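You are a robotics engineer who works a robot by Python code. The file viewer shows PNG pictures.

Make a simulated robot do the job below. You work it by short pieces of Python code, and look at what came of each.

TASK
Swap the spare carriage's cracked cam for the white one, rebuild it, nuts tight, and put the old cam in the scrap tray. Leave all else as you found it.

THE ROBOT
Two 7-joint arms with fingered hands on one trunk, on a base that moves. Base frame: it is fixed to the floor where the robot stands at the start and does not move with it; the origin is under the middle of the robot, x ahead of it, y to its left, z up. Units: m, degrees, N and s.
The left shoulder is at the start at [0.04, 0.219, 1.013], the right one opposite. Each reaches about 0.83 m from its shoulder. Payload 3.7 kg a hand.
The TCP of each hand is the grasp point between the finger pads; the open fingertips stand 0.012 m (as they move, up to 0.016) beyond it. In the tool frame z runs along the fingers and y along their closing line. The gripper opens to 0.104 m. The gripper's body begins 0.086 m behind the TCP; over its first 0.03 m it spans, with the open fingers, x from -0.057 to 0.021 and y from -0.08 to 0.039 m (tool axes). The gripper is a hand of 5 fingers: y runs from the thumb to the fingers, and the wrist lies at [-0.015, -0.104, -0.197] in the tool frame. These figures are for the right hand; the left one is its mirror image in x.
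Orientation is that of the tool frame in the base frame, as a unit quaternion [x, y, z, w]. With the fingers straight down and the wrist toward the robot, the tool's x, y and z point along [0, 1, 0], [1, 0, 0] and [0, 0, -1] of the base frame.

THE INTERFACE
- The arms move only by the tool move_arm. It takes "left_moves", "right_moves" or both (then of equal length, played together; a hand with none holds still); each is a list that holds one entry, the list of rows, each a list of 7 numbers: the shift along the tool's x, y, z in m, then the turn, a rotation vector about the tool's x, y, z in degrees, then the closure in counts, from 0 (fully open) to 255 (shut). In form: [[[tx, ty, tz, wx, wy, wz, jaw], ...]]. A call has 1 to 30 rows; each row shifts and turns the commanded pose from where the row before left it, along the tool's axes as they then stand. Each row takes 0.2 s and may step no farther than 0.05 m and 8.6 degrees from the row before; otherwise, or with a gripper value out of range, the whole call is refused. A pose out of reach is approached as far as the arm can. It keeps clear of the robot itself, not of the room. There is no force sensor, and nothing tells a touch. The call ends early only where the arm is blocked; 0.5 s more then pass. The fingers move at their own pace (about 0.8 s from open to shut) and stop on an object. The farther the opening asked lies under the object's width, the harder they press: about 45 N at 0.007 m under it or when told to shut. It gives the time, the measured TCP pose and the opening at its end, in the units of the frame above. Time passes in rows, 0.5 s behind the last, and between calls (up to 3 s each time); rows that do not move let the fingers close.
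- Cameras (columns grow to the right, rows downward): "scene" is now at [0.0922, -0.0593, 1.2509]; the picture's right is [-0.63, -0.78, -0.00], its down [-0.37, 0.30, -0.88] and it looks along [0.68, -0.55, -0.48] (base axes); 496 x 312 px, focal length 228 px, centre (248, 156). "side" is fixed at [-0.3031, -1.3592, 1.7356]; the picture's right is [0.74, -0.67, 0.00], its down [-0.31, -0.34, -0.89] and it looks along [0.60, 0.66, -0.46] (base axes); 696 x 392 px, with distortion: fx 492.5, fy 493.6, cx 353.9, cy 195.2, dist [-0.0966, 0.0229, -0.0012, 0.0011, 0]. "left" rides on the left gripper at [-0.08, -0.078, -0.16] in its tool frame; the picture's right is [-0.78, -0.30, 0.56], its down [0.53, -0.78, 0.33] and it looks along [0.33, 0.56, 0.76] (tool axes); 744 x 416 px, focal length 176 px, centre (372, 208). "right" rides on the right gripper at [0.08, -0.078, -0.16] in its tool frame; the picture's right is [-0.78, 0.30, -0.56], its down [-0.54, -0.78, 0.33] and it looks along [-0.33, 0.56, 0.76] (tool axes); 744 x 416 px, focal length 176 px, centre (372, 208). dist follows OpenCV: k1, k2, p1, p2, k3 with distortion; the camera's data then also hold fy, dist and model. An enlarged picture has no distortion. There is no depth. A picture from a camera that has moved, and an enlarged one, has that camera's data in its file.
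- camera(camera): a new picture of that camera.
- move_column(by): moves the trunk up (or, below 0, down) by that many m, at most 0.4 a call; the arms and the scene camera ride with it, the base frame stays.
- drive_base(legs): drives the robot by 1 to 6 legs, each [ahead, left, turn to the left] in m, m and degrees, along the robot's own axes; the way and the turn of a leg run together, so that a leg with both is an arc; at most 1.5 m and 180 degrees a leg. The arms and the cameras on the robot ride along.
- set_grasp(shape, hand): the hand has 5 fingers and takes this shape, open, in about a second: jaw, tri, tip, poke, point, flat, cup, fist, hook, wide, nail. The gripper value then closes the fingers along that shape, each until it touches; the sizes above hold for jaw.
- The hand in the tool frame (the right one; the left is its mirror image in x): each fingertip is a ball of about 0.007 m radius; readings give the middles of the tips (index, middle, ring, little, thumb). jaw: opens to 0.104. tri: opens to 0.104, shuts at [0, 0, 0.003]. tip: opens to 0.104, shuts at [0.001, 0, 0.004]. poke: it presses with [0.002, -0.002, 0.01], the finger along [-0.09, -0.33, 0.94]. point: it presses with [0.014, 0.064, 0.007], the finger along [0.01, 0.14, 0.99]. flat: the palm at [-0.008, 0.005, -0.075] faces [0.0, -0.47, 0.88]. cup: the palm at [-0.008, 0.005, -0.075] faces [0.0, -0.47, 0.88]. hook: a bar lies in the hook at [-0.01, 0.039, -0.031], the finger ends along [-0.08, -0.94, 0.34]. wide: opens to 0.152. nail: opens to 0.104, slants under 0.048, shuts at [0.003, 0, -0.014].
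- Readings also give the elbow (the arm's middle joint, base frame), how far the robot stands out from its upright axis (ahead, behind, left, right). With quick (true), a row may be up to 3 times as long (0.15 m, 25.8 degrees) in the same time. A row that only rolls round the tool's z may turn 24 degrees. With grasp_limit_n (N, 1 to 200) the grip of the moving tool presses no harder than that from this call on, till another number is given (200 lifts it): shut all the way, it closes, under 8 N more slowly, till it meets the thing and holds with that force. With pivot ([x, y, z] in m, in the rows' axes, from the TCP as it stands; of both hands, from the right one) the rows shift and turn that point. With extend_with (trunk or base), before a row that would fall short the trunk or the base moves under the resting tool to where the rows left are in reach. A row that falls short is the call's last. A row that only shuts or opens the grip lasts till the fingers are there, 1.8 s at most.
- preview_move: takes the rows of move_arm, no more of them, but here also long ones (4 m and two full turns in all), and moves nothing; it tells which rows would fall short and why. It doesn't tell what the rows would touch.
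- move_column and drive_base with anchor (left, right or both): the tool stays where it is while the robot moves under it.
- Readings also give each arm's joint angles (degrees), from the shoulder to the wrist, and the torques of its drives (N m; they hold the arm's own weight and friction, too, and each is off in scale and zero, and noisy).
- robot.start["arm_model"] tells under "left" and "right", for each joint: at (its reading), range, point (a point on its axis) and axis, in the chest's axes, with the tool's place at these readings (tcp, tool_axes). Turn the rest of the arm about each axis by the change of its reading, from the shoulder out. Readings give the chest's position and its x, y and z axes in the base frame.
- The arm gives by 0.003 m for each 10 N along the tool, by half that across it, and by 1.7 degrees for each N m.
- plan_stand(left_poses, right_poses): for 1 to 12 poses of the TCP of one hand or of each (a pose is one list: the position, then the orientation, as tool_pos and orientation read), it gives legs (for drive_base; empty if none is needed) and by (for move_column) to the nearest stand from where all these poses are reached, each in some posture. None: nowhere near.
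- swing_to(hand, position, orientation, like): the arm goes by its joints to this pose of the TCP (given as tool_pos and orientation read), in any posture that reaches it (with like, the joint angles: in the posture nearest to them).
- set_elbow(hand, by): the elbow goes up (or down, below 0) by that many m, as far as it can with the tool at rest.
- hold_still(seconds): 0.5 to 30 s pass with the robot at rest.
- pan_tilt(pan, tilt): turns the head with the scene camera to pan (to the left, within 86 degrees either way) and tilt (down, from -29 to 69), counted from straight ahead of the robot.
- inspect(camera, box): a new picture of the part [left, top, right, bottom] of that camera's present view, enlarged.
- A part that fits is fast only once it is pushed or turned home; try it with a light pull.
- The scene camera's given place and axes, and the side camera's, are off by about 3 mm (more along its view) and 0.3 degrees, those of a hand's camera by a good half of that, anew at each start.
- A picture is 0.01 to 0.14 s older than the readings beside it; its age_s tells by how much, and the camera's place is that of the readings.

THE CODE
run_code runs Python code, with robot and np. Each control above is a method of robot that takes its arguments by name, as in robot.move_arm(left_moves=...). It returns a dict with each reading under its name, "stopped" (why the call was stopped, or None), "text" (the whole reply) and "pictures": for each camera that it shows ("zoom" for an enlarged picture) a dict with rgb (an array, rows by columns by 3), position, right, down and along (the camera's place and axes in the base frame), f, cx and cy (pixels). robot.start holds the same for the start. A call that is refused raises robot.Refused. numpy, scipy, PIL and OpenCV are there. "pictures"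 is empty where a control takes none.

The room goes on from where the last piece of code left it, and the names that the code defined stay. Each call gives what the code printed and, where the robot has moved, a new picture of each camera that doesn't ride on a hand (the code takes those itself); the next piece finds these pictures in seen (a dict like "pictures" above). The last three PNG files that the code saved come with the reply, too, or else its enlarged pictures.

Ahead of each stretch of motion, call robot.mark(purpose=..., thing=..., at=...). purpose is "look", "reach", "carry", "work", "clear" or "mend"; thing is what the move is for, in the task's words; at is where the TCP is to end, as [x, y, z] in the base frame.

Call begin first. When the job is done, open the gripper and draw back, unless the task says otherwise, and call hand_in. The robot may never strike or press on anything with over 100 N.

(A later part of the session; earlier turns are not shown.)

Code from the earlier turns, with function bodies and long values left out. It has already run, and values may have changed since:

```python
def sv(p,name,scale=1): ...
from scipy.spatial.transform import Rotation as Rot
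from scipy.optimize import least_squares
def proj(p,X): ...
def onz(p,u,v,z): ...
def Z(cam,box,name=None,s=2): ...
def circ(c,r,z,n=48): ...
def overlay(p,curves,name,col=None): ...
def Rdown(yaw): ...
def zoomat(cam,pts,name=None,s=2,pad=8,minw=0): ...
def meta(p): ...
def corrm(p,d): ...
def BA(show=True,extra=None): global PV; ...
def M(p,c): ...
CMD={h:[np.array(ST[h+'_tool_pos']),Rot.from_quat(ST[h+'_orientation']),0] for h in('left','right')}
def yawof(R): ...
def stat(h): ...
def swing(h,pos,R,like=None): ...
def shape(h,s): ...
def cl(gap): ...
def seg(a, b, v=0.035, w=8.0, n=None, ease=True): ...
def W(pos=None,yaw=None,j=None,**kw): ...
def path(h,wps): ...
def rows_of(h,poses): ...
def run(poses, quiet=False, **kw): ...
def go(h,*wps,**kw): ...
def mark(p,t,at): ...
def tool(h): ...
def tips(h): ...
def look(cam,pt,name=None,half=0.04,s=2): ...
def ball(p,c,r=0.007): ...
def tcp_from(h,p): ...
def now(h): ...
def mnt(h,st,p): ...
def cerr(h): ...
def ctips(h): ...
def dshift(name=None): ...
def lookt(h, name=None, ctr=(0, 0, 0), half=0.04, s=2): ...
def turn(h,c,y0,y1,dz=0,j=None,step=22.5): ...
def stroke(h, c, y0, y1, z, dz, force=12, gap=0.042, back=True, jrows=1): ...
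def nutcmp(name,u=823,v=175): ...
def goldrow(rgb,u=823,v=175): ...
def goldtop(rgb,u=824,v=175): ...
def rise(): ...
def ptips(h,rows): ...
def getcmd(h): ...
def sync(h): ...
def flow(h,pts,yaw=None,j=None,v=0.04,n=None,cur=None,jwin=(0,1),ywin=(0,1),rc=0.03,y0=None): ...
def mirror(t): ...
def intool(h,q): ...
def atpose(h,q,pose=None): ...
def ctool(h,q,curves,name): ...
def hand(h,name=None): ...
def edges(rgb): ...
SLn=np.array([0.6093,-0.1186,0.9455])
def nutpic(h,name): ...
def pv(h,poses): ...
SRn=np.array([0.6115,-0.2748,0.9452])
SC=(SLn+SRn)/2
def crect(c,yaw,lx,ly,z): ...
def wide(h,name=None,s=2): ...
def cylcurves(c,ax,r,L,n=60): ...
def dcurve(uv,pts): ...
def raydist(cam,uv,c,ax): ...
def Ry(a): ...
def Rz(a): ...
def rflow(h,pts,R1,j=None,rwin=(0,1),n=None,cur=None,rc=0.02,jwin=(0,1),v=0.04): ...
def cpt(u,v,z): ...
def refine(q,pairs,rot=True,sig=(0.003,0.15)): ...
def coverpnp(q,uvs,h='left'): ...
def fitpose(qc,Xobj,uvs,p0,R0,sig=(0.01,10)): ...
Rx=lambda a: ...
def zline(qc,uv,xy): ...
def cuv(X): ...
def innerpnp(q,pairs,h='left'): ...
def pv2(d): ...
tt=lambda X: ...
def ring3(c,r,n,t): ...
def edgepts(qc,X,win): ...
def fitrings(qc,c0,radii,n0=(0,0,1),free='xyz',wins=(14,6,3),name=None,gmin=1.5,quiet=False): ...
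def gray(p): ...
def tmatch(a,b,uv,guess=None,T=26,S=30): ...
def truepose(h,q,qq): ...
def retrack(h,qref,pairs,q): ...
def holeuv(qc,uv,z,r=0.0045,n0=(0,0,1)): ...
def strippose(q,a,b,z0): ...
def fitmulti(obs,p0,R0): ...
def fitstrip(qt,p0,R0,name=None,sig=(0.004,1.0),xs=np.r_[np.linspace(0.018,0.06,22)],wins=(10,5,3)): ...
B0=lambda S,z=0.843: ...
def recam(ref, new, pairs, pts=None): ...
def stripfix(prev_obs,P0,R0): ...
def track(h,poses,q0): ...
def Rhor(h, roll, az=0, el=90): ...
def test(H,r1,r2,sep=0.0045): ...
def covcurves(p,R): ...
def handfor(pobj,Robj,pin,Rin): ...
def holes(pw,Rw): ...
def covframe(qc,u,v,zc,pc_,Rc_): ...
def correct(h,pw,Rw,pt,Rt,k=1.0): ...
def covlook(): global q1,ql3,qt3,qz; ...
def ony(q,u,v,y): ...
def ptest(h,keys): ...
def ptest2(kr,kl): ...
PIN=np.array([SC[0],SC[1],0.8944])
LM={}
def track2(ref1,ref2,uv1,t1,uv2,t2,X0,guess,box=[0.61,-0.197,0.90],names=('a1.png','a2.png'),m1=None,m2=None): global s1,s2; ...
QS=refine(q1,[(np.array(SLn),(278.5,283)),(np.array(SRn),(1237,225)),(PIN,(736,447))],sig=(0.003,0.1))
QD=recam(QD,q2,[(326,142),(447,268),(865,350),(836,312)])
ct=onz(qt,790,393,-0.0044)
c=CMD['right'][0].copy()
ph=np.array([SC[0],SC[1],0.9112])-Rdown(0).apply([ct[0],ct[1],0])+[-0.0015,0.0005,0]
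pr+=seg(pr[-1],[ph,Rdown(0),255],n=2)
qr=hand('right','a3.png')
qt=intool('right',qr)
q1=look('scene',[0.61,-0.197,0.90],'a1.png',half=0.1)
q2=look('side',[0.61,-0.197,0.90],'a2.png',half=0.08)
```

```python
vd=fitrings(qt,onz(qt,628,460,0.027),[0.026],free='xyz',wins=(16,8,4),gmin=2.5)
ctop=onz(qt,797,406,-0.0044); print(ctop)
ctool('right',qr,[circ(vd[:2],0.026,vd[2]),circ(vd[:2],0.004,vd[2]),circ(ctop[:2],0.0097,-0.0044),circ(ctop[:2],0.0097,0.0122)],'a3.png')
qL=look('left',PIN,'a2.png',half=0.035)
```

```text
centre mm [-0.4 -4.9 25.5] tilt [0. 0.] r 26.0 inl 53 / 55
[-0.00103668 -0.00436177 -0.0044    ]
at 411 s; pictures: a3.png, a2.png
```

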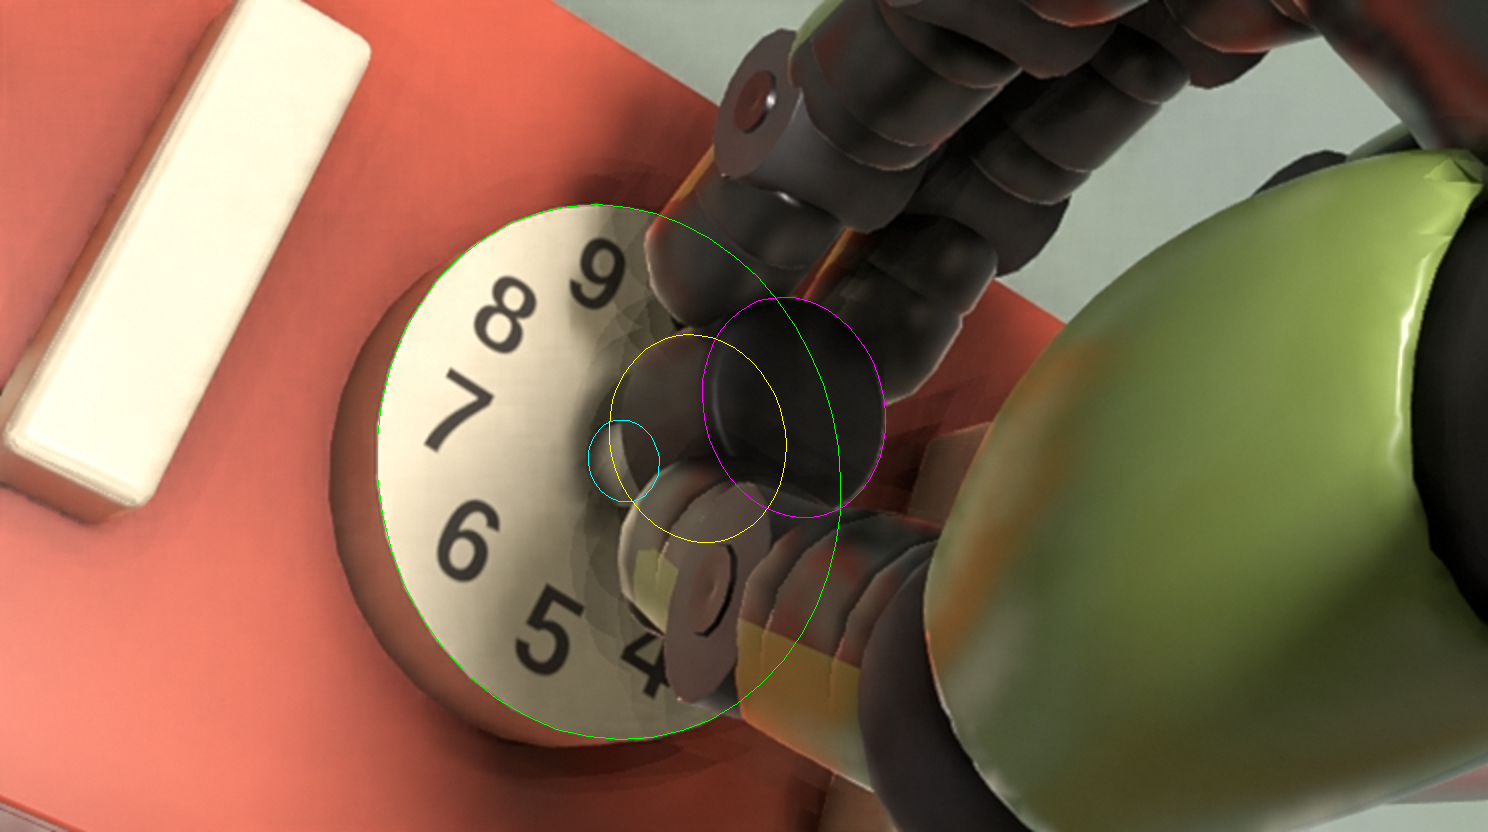

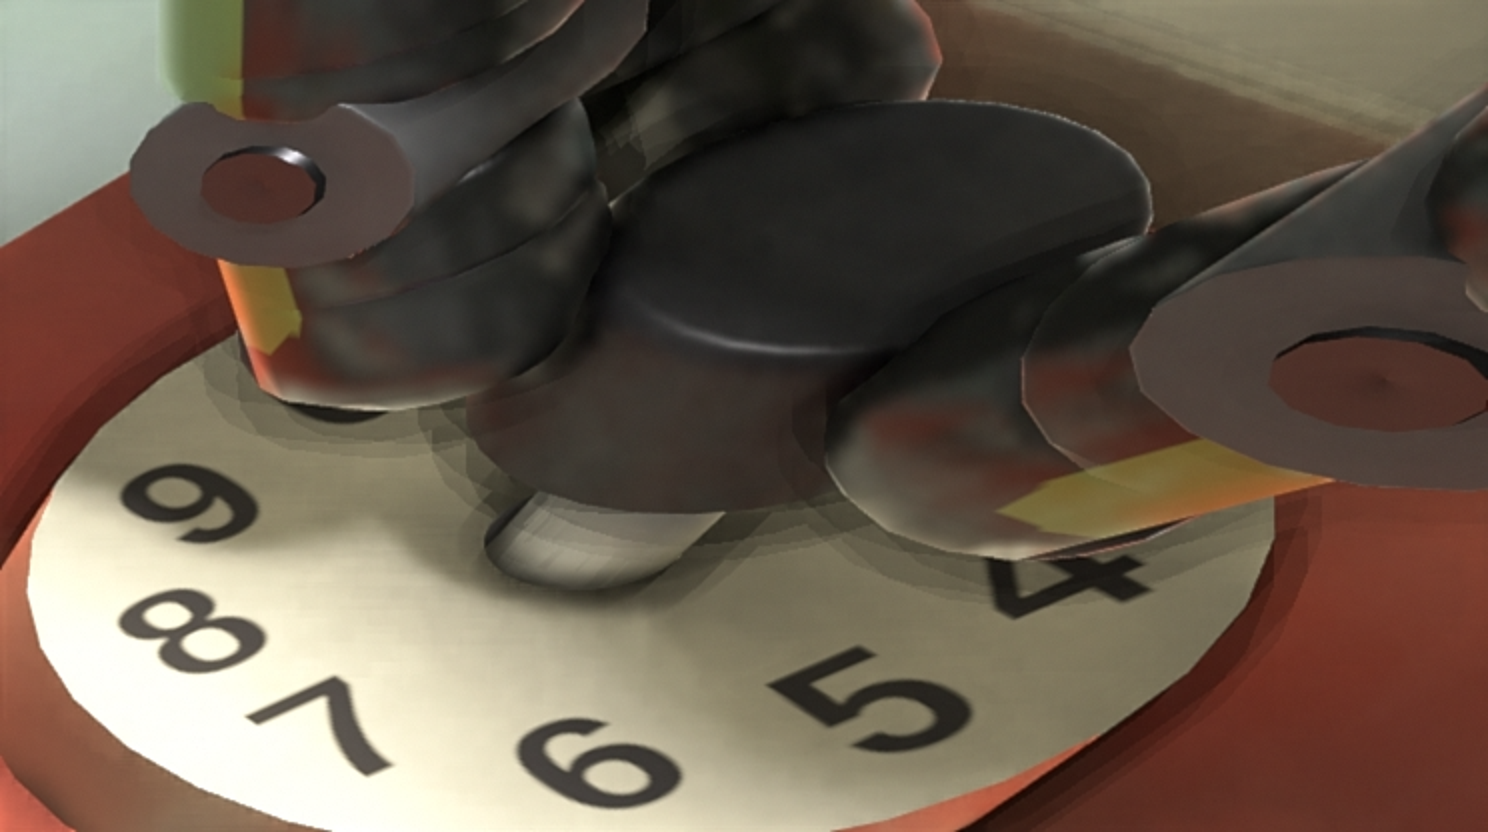

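```python
def shiftcam(q,d): o=dict(q); o['position']=q['position']+np.array(d); return o
def curvedist(q,C,uv):
    P=proj(q,C); a,b=P[:-1],P[1:]; ab=b-a; t=np.clip(((uv-a)*ab).sum(1)/(ab*ab).sum(1),0,1); d=uv-(a+t[:,None]*ab); i=np.argmin((d*d).sum(1))
    return np.sign(ab[i,0]*d[i,1]-ab[i,1]*d[i,0])*np.linalg.norm(d[i])
def fitcyl(obs,c0,r,hh,freer=True,sigt=10):
    # obs: (cam,'t'|'b',uv,weight); c0 = bottom centre
    t=np.linspace(0,2*np.pi,181)
    def curves(v):
        n=Rot.from_rotvec([v[3],v[4],0]).apply([0,0,1.]); return {'b':ring3(c0+v[:3],r+v[5],n,t),'t':ring3(c0+v[:3]+n*(hh+v[6]),r+v[5],n,t)}
    def f(v):
        C=curves(v); return np.r_[[curvedist(q,C[k],np.array(uv,float))*w for q,k,uv,w in obs],v[5]/(0.0003 if freer else 1e-6),v[6]/0.0004,np.degrees(v[3:5])/sigt]
    s=least_squares(f,np.zeros(7),x_scale=1e-3); v=s.x
    print('bottom',np.round(c0+v[:3],4),'d mm',np.round(v[:3]*1000,1),'tilt',np.round(np.degrees(v[3:5]),1),'r',round((r+v[5])*1000,2),'h',round((hh+v[6])*1000,1),'rms',np.sqrt((s.fun[:-4]**2).mean()).round(2))
    return c0+v[:3],v[3:5],curves(v)
DCN=np.array([SC[0],SC[1],0.884])
qRw=atpose('right',qr); qRw=shiftcam(qRw,DCN-(CMD['right'][0]+CMD['right'][1].apply(vd[:3])))
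qLw=atpose('left',qL); vq=fitrings(qLw,onz(qLw,590,535,0.884),[0.026],free='xy',wins=(24,12,6),gmin=2.0); qLw=shiftcam(qLw,DCN-vq[:3])
obs=[(qRw,'t',u,0.7) for u in [(785,298),(850,325),(884,410),(870,475),(838,506)]]+[(qRw,'b',u,0.7) for u in [(622,420),(632,372),(660,341),(632,478)]]
obs+=[(qLw,'t',u,0.3) for u in [(920,100),(1050,112),(1130,160),(1152,210),(780,120),(650,180),(800,358)]]+[(qLw,'b',u,0.3) for u in [(467,410),(485,458),(545,495),(700,513),(830,493)]]
cb,tl,C=fitcyl(obs,PIN+[0,0,0.003],0.0095,0.0163)
overlay(qLw,[C['t'],C['b'],circ(DCN[:2],0.026,0.884),circ(DCN[:2],0.004,0.884)],'a2.png'); overlay(qRw,[C['t'],C['b']],'a3.png')
```

```text
centre mm [ 609.9 -196.1  884. ] tilt [0. 0.] r 26.0 inl 33 / 47
bottom [ 0.6118 -0.1977  0.8974] d mm [ 1.4 -1.  -0. ] tilt [ 1.4 -0.3] r 9.45 h 15.6 rms 0.59
at 411 s; pictures: a2.png, a3.png
```

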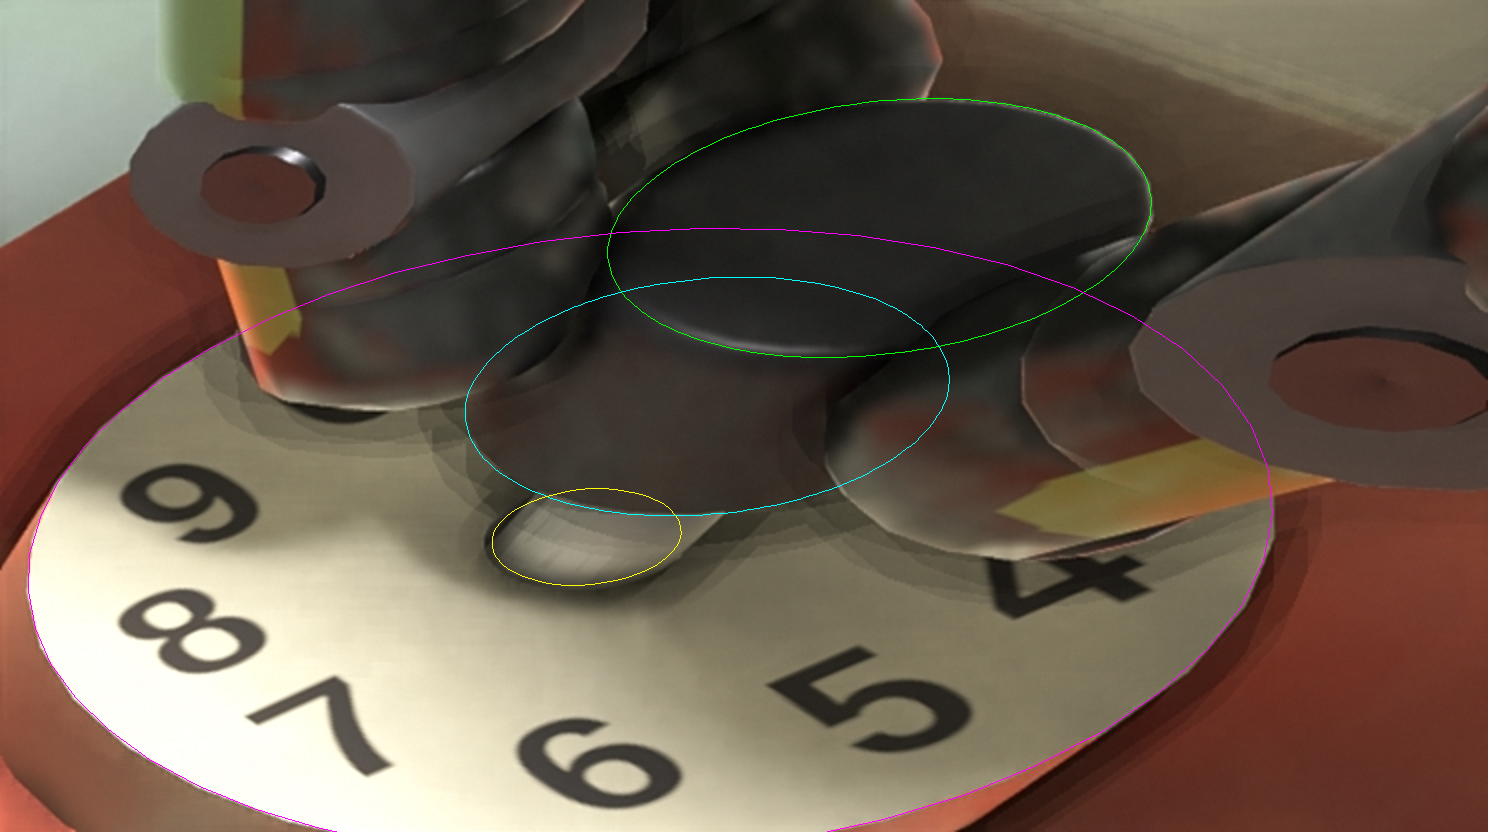

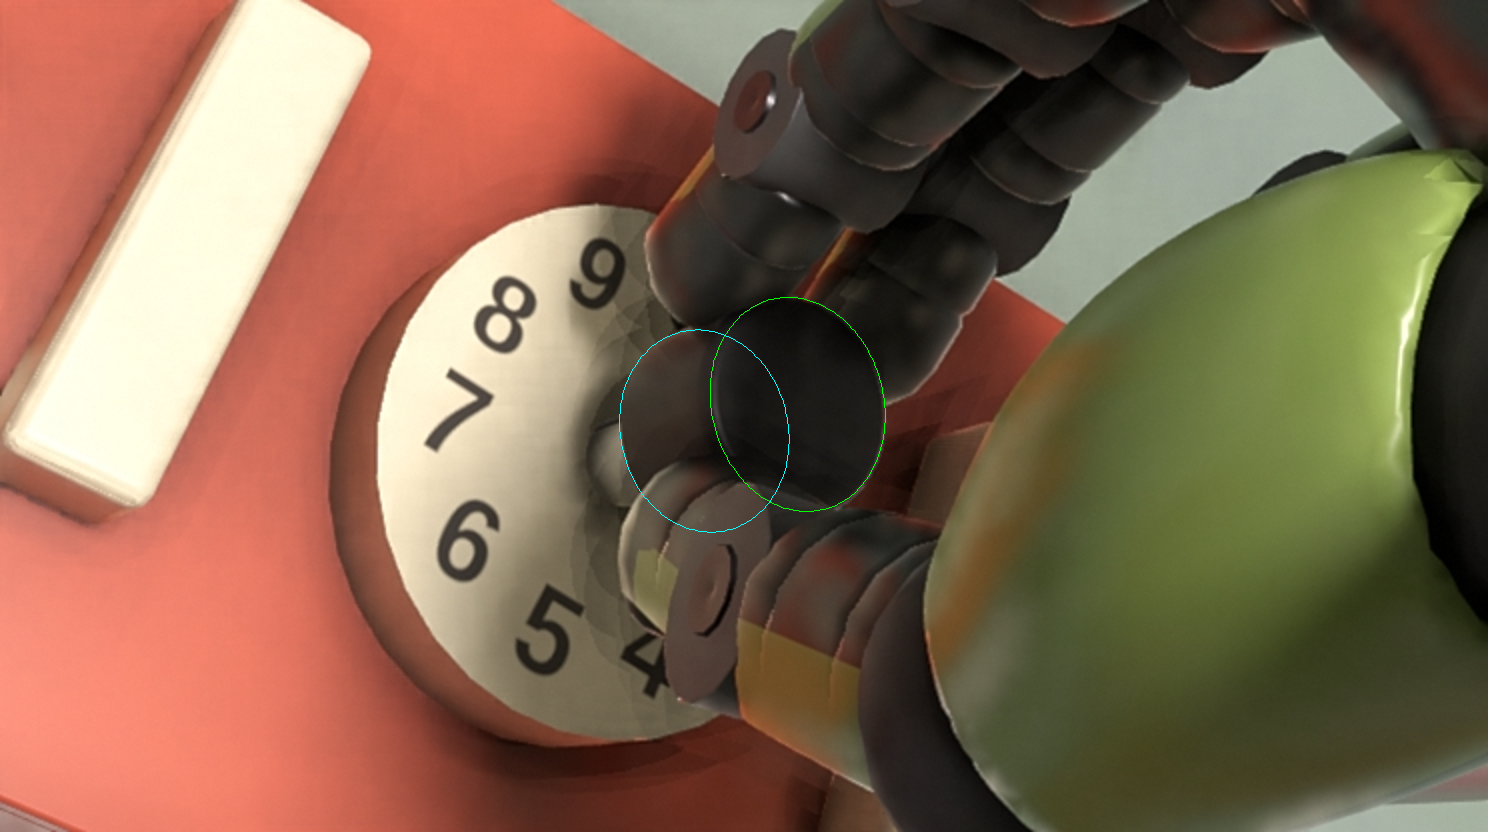

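```python
CAPB=CMD['right'][1].inv().apply(cb-DCN)+vd[:3]; print('cap bottom in tool',CAPB*1000)
def capchk():
    global qr,qt,vd,qL
    qr=hand('right'); qt=intool('right',qr)
    g=CMD['right'][1].inv().apply(DCN-CMD['right'][0])+VOFF
    vd=fitrings(qt,g,[0.026],free='xyz',wins=(20,10,4),gmin=2.5)
    print('cap bottom - dial centre (base mm)',(CMD['right'][1].apply(CAPB-vd[:3])*1000).round(1))
    ctool('right',qr,[circ(vd[:2],0.026,vd[2]),circ(CAPB[:2],0.00945,CAPB[2]),circ(CAPB[:2]+[-0.0004,-0.0001],0.00945,CAPB[2]-0.0156)],'a3.png')
    qL=look('left',PIN,'a2.png',half=0.035)
VOFF=vd[:3]-CMD['right'][1].inv().apply(DCN-CMD['right'][0])
go('right',W(d=[-0.0013,0.0008,-0.0012],n=1),grasp_limit_n=14); capchk()
```

```text
cap bottom in tool [-1.41114807 -3.41916076 12.15582504]
right t 411.4 pos [ 0.6125 -0.1945  0.9084] yaw -0.2 err mm [ 1.3  0.9 -1.6] rot [ 0.24  0.08 -0.16] gap 0.0106 q [67, 36, -77, 119, 37, -91, 78]
   tips [[8.2, 7.3, 3.5], [-9.5, 9.9, 4.4], [-24.8, -3.9, -66.5], [-36.7, -5.3, -70.0], [-0.2, -16.6, 2.4]] tq [12.51, 0.31, 5.72, 1.88, -0.85, 0.1, 0.08]
centre mm [-1.3 -3.7 24.8] tilt [0. 0.] r 26.0 inl 52 / 56
cap bottom - dial centre (base mm) [ 0.3 -0.1 12.7]
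at 411 s; pictures: scene, side, a3.png, a2.png
```

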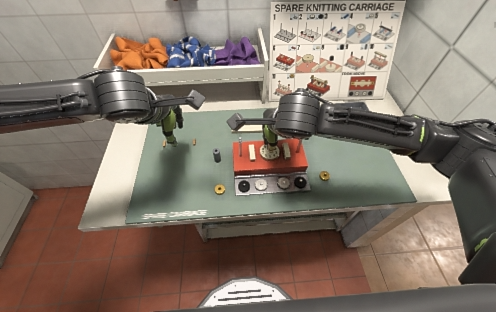

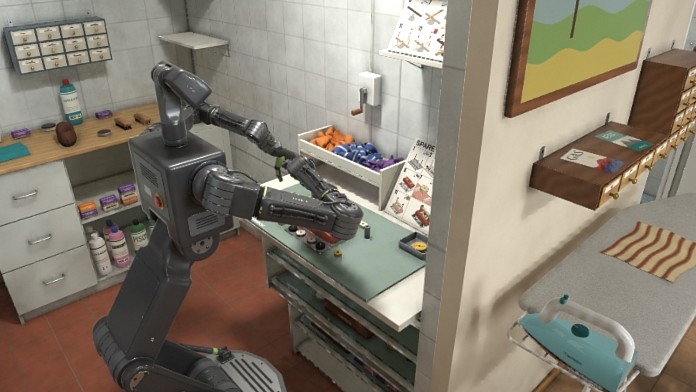

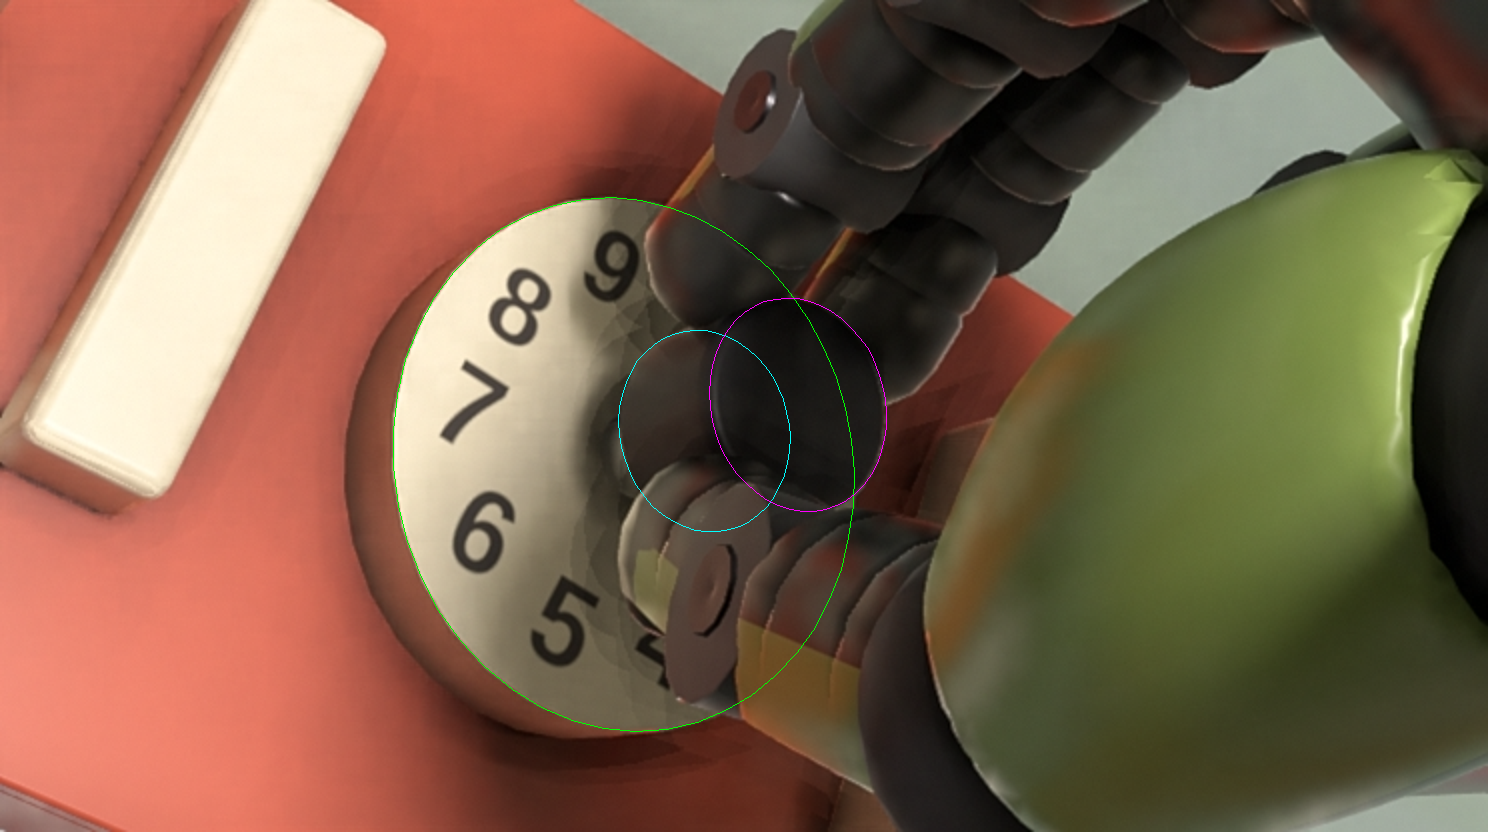

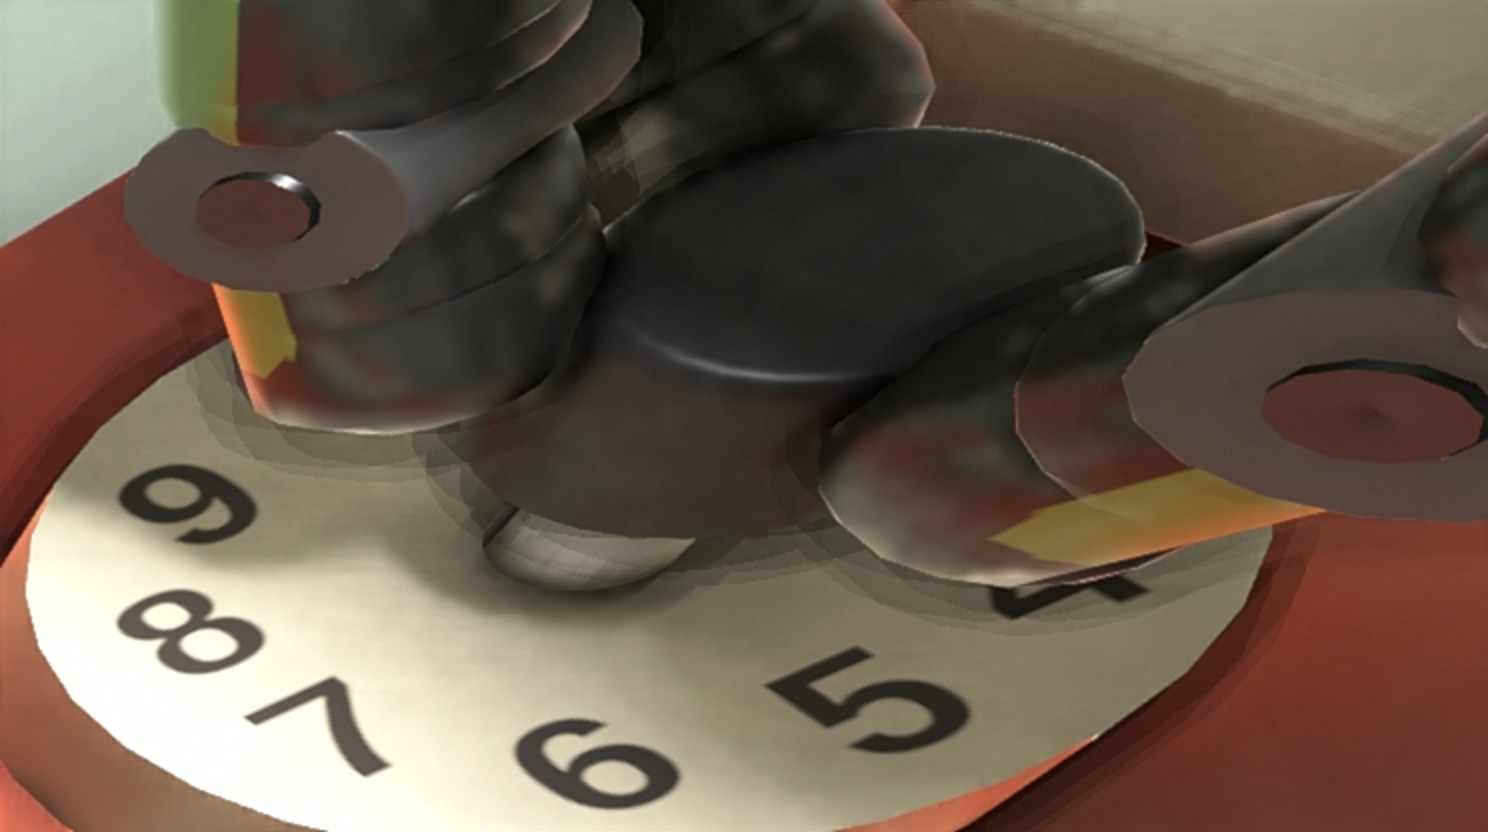

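```python
go('right',W(d=[-0.0004,0,-0.002],n=1),W(d=[0,0,-0.006],n=3),grasp_limit_n=14); capchk()
```

```text
right t 412.7 pos [ 0.6113 -0.1961  0.9017] yaw -0.2 err mm [ 0.5 -0.7 -0.3] rot [ 0.24  0.08 -0.16] gap 0.0094 q [66, 36, -78, 119, 36, -90, 79]
   tips [[8.8, 7.0, 3.2], [-9.7, 8.9, 3.4], [-24.8, -3.9, -66.5], [-36.7, -5.3, -70.0], [0.6, -16.1, 3.0]] tq [12.77, 1.1, 5.58, 2.3, -0.38, -0.27, 0.0]
centre mm [-1.2 -2.2 17.9] tilt [0. 0.] r 26.0 inl 53 / 58
cap bottom - dial centre (base mm) [-1.3 -0.2  5.7]
at 413 s; pictures: scene, side, a3.png, a2.png
```

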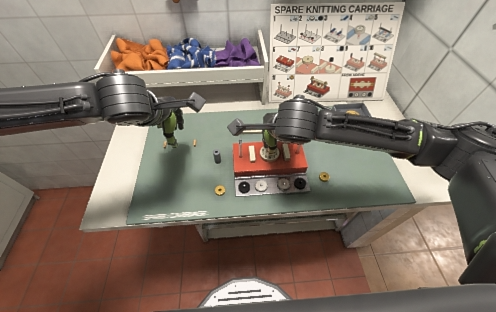

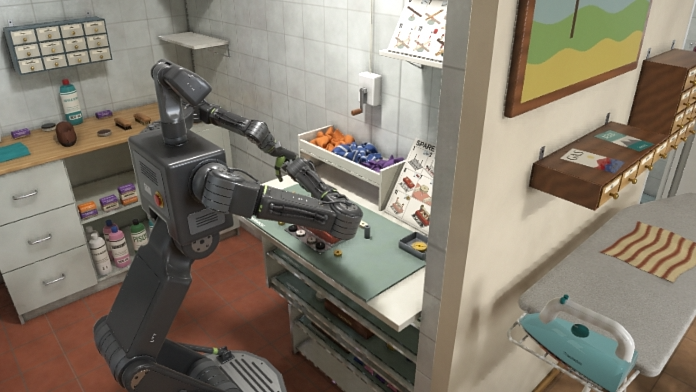

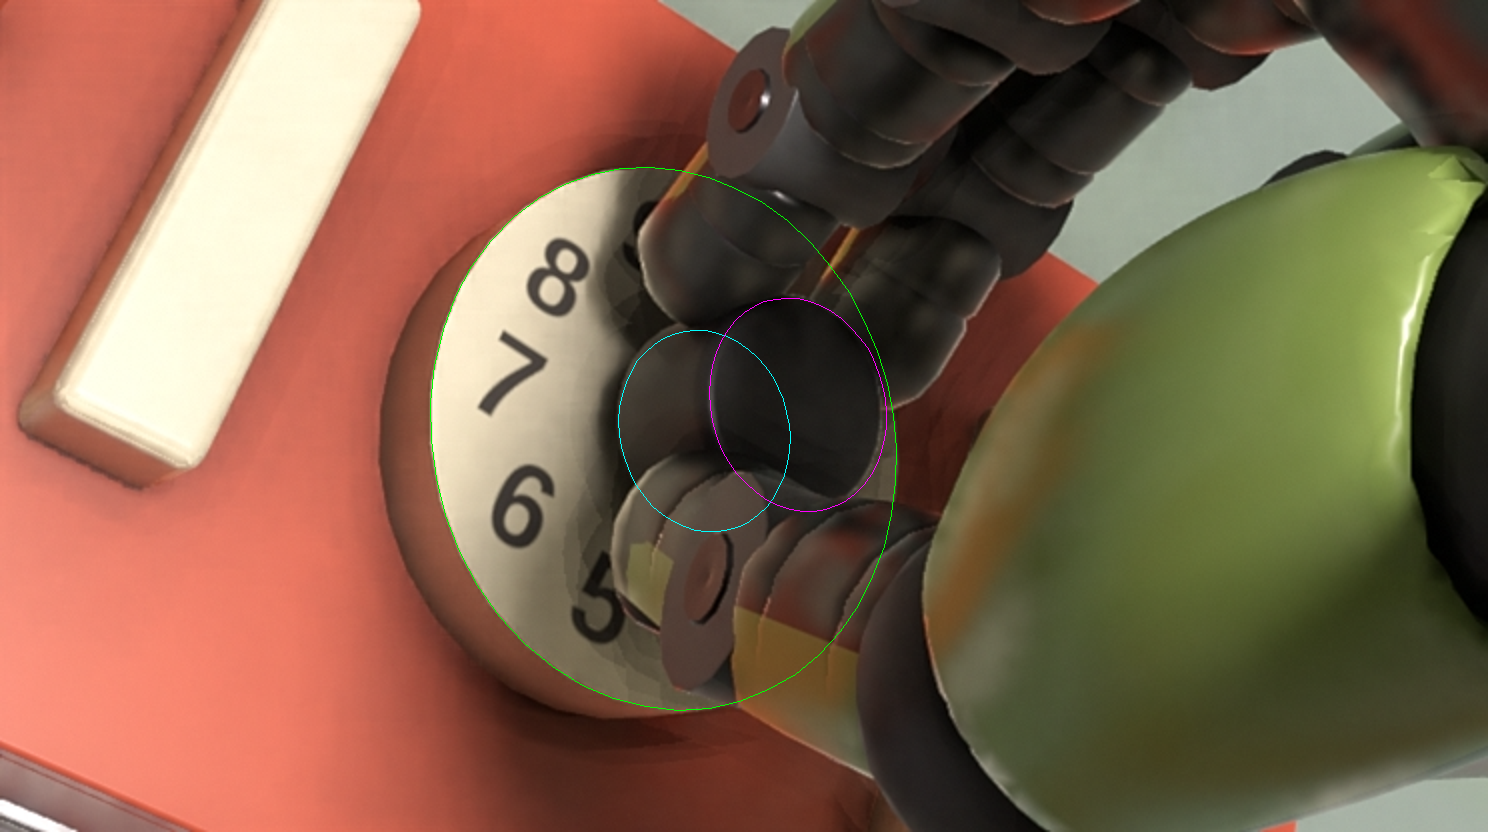

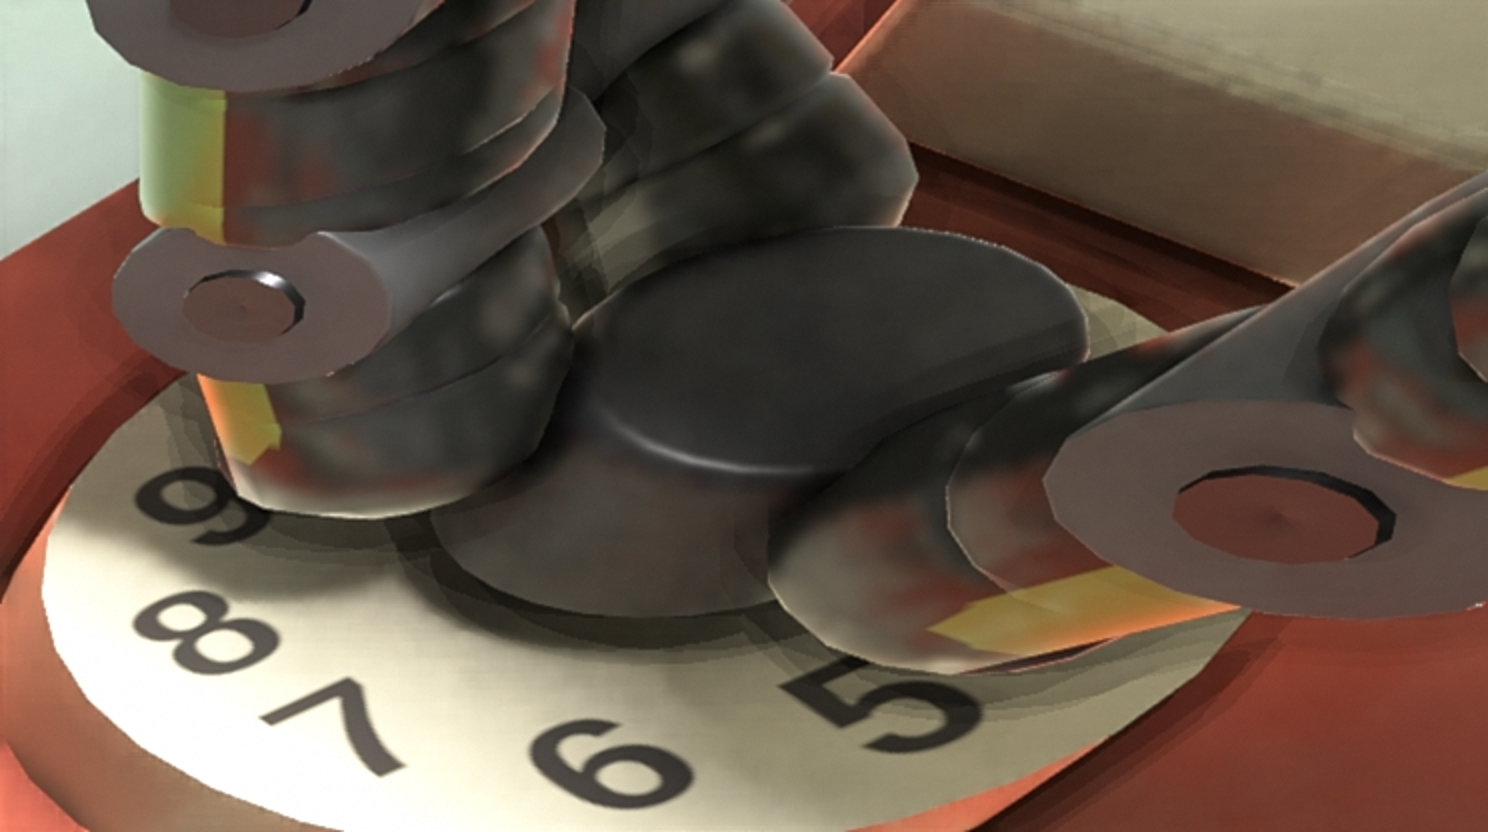

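```python
mark('work','black cap',CMD['right'][0]+[0.0005,0,-0.009])
go('right',W(d=[0.0005,0,-0.005],n=2),W(d=[0,0,-0.004],n=2),grasp_limit_n=14); capchk()
```

```text
right t 413.9 pos [ 0.612  -0.1948  0.8966] yaw -0.2 err mm [0.7 0.6 3.6] rot [ 0.32  0.   -0.16] gap 0.0102 q [66, 36, -79, 118, 35, -89, 79]
   tips [[9.4, 5.6, 2.6], [-9.7, 8.9, 3.4], [-24.8, -3.9, -66.5], [-36.7, -5.3, -70.0], [0.0, -16.8, 3.7]] tq [10.15, 0.25, 3.63, 1.08, -0.03, 0.16, 0.0]
centre mm [-2.2 -2.7 11.6] tilt [0. 0.] r 26.0 inl 48 / 52
cap bottom - dial centre (base mm) [-0.8  0.8 -0.5]
at 414 s; pictures: scene, side, a3.png, a2.png
```

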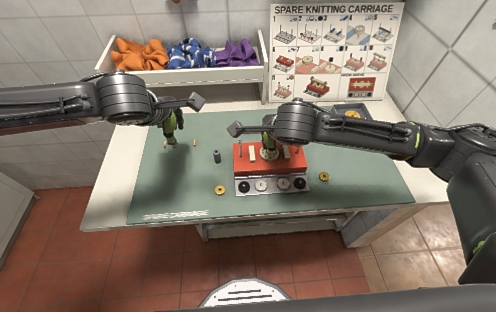

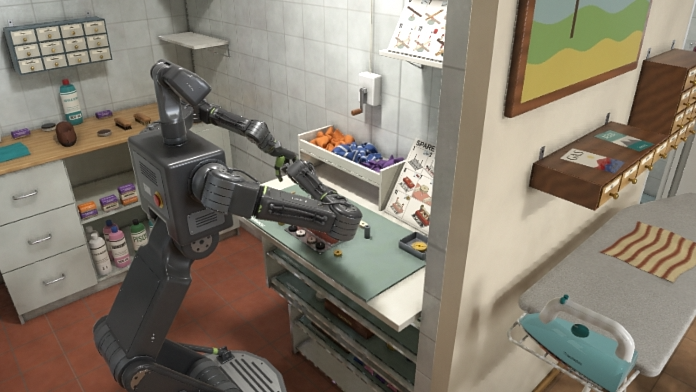

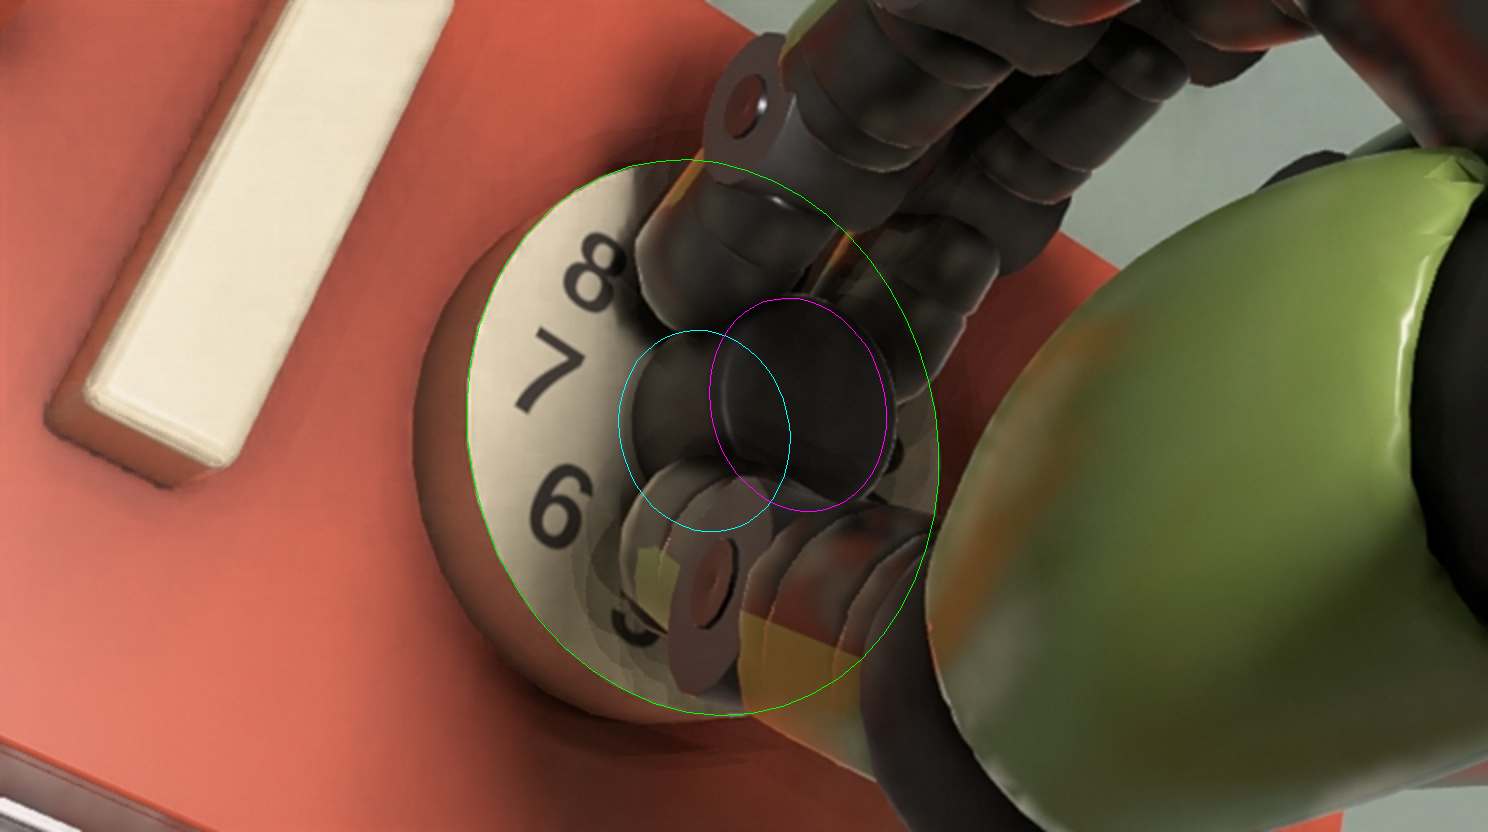

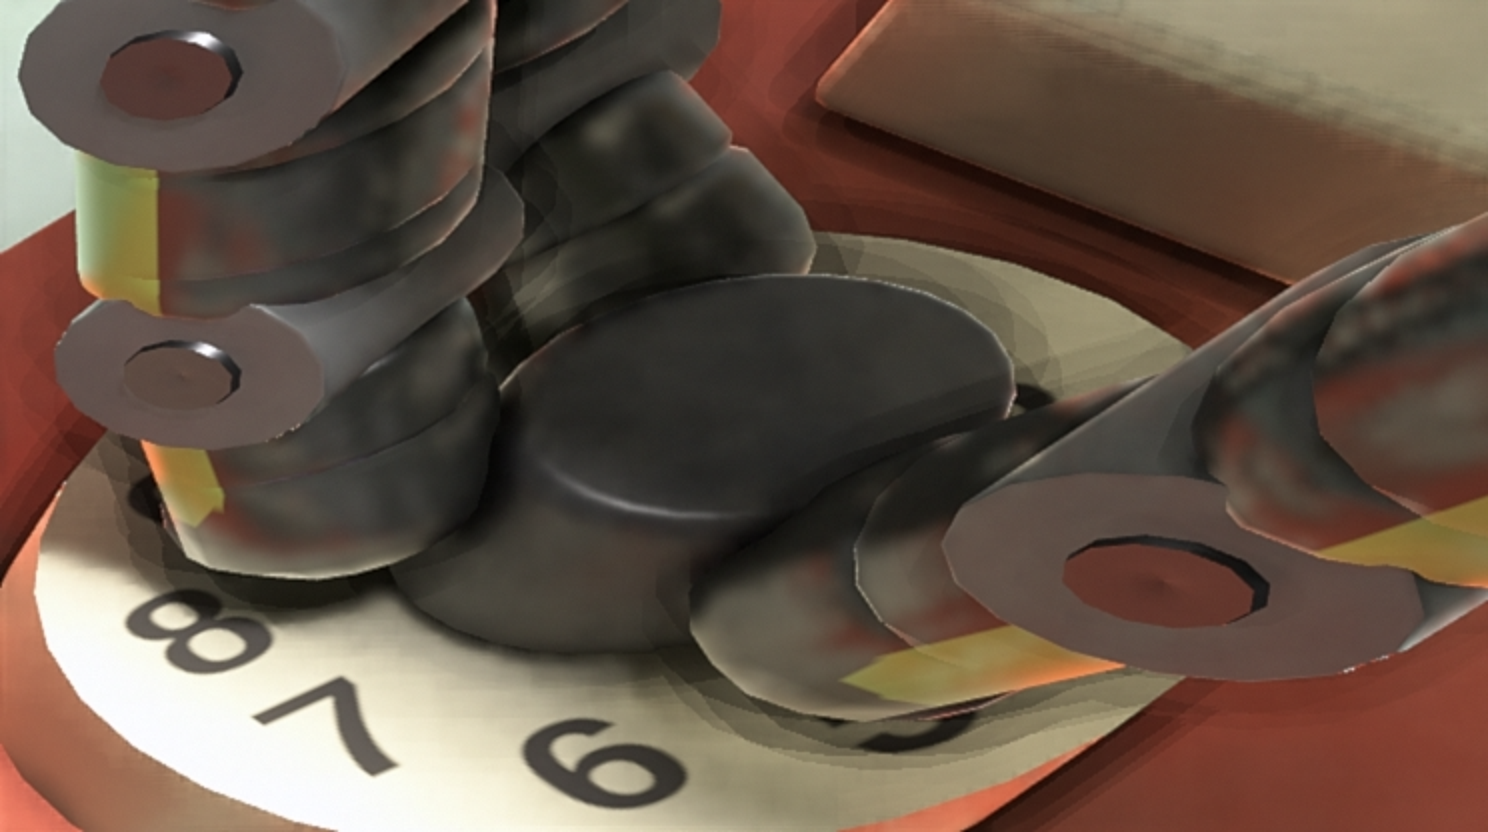

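```python
qL0=qL; qr0=qr
qLw=atpose('left',qL); vq=fitrings(qLw,onz(qLw,596,535,0.884),[0.026],free='xy',wins=(24,12,6),gmin=2.0); qLw=shiftcam(qLw,DCN-vq[:3])
obs=[(qLw,'t',u,0.3) for u in [(820,274),(940,290),(1012,370),(650,293),(520,365),(700,522)]]+[(qLw,'b',u,0.3) for u in [(392,575),(450,628),(580,655)]]
t=np.linspace(0,2*np.pi,181)
for zb in (0.884,0.8845,0.885,0.886):
    s=least_squares(lambda v:[curvedist(q,ring3([DCN[0]+v[0],DCN[1]+v[1],zb+(0.0156 if k=='t' else 0)],0.00945,[0,0,1],t),np.array(u,float)) for q,k,u,w in obs],[0,0],x_scale=1e-3); print(zb,(s.x*1000).round(2),np.sqrt((s.fun**2).mean()).round(1))
go('right',W(d=[0,0,0.003],n=1),W(d=[0,0,0.0035],n=2),grasp_limit_n=5); capchk()
sheet=Z('scene',[265,0,410,105]); sv(sheet,'a1.png')
```

```text
centre mm [ 610.1 -196.   884. ] tilt [0. 0.] r 26.0 inl 29 / 52
0.884 [-0.44 -0.43] 4.5
0.8845 [-0.58 -0.06] 4.1
0.885 [-0.71  0.31] 3.7
0.886 [-0.98  1.04] 3.0
right t 415.0 pos [ 0.6117 -0.1945  0.9004] yaw -0.2 err mm [0.4 0.9 0.9] rot [ 0.24  0.08 -0.16] gap 0.0118 q [66, 36, -78, 119, 35, -90, 78]
   tips [[8.9, 7.9, 3.6], [-9.0, 10.9, 4.6], [-24.3, -5.0, -63.7], [-36.9, -5.7, -69.1], [-0.8, -17.8, 2.3]] tq [13.14, -0.15, 5.85, 2.38, -0.42, 0.23, 0.04]
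centre mm [-2.  -2.4 15.2] tilt [0. 0.] r 26.0 inl 50 / 57
cap bottom - dial centre (base mm) [-1.   0.6  3. ]
at 415 s; pictures: scene, side, a3.png, a2.png, a1.png
```

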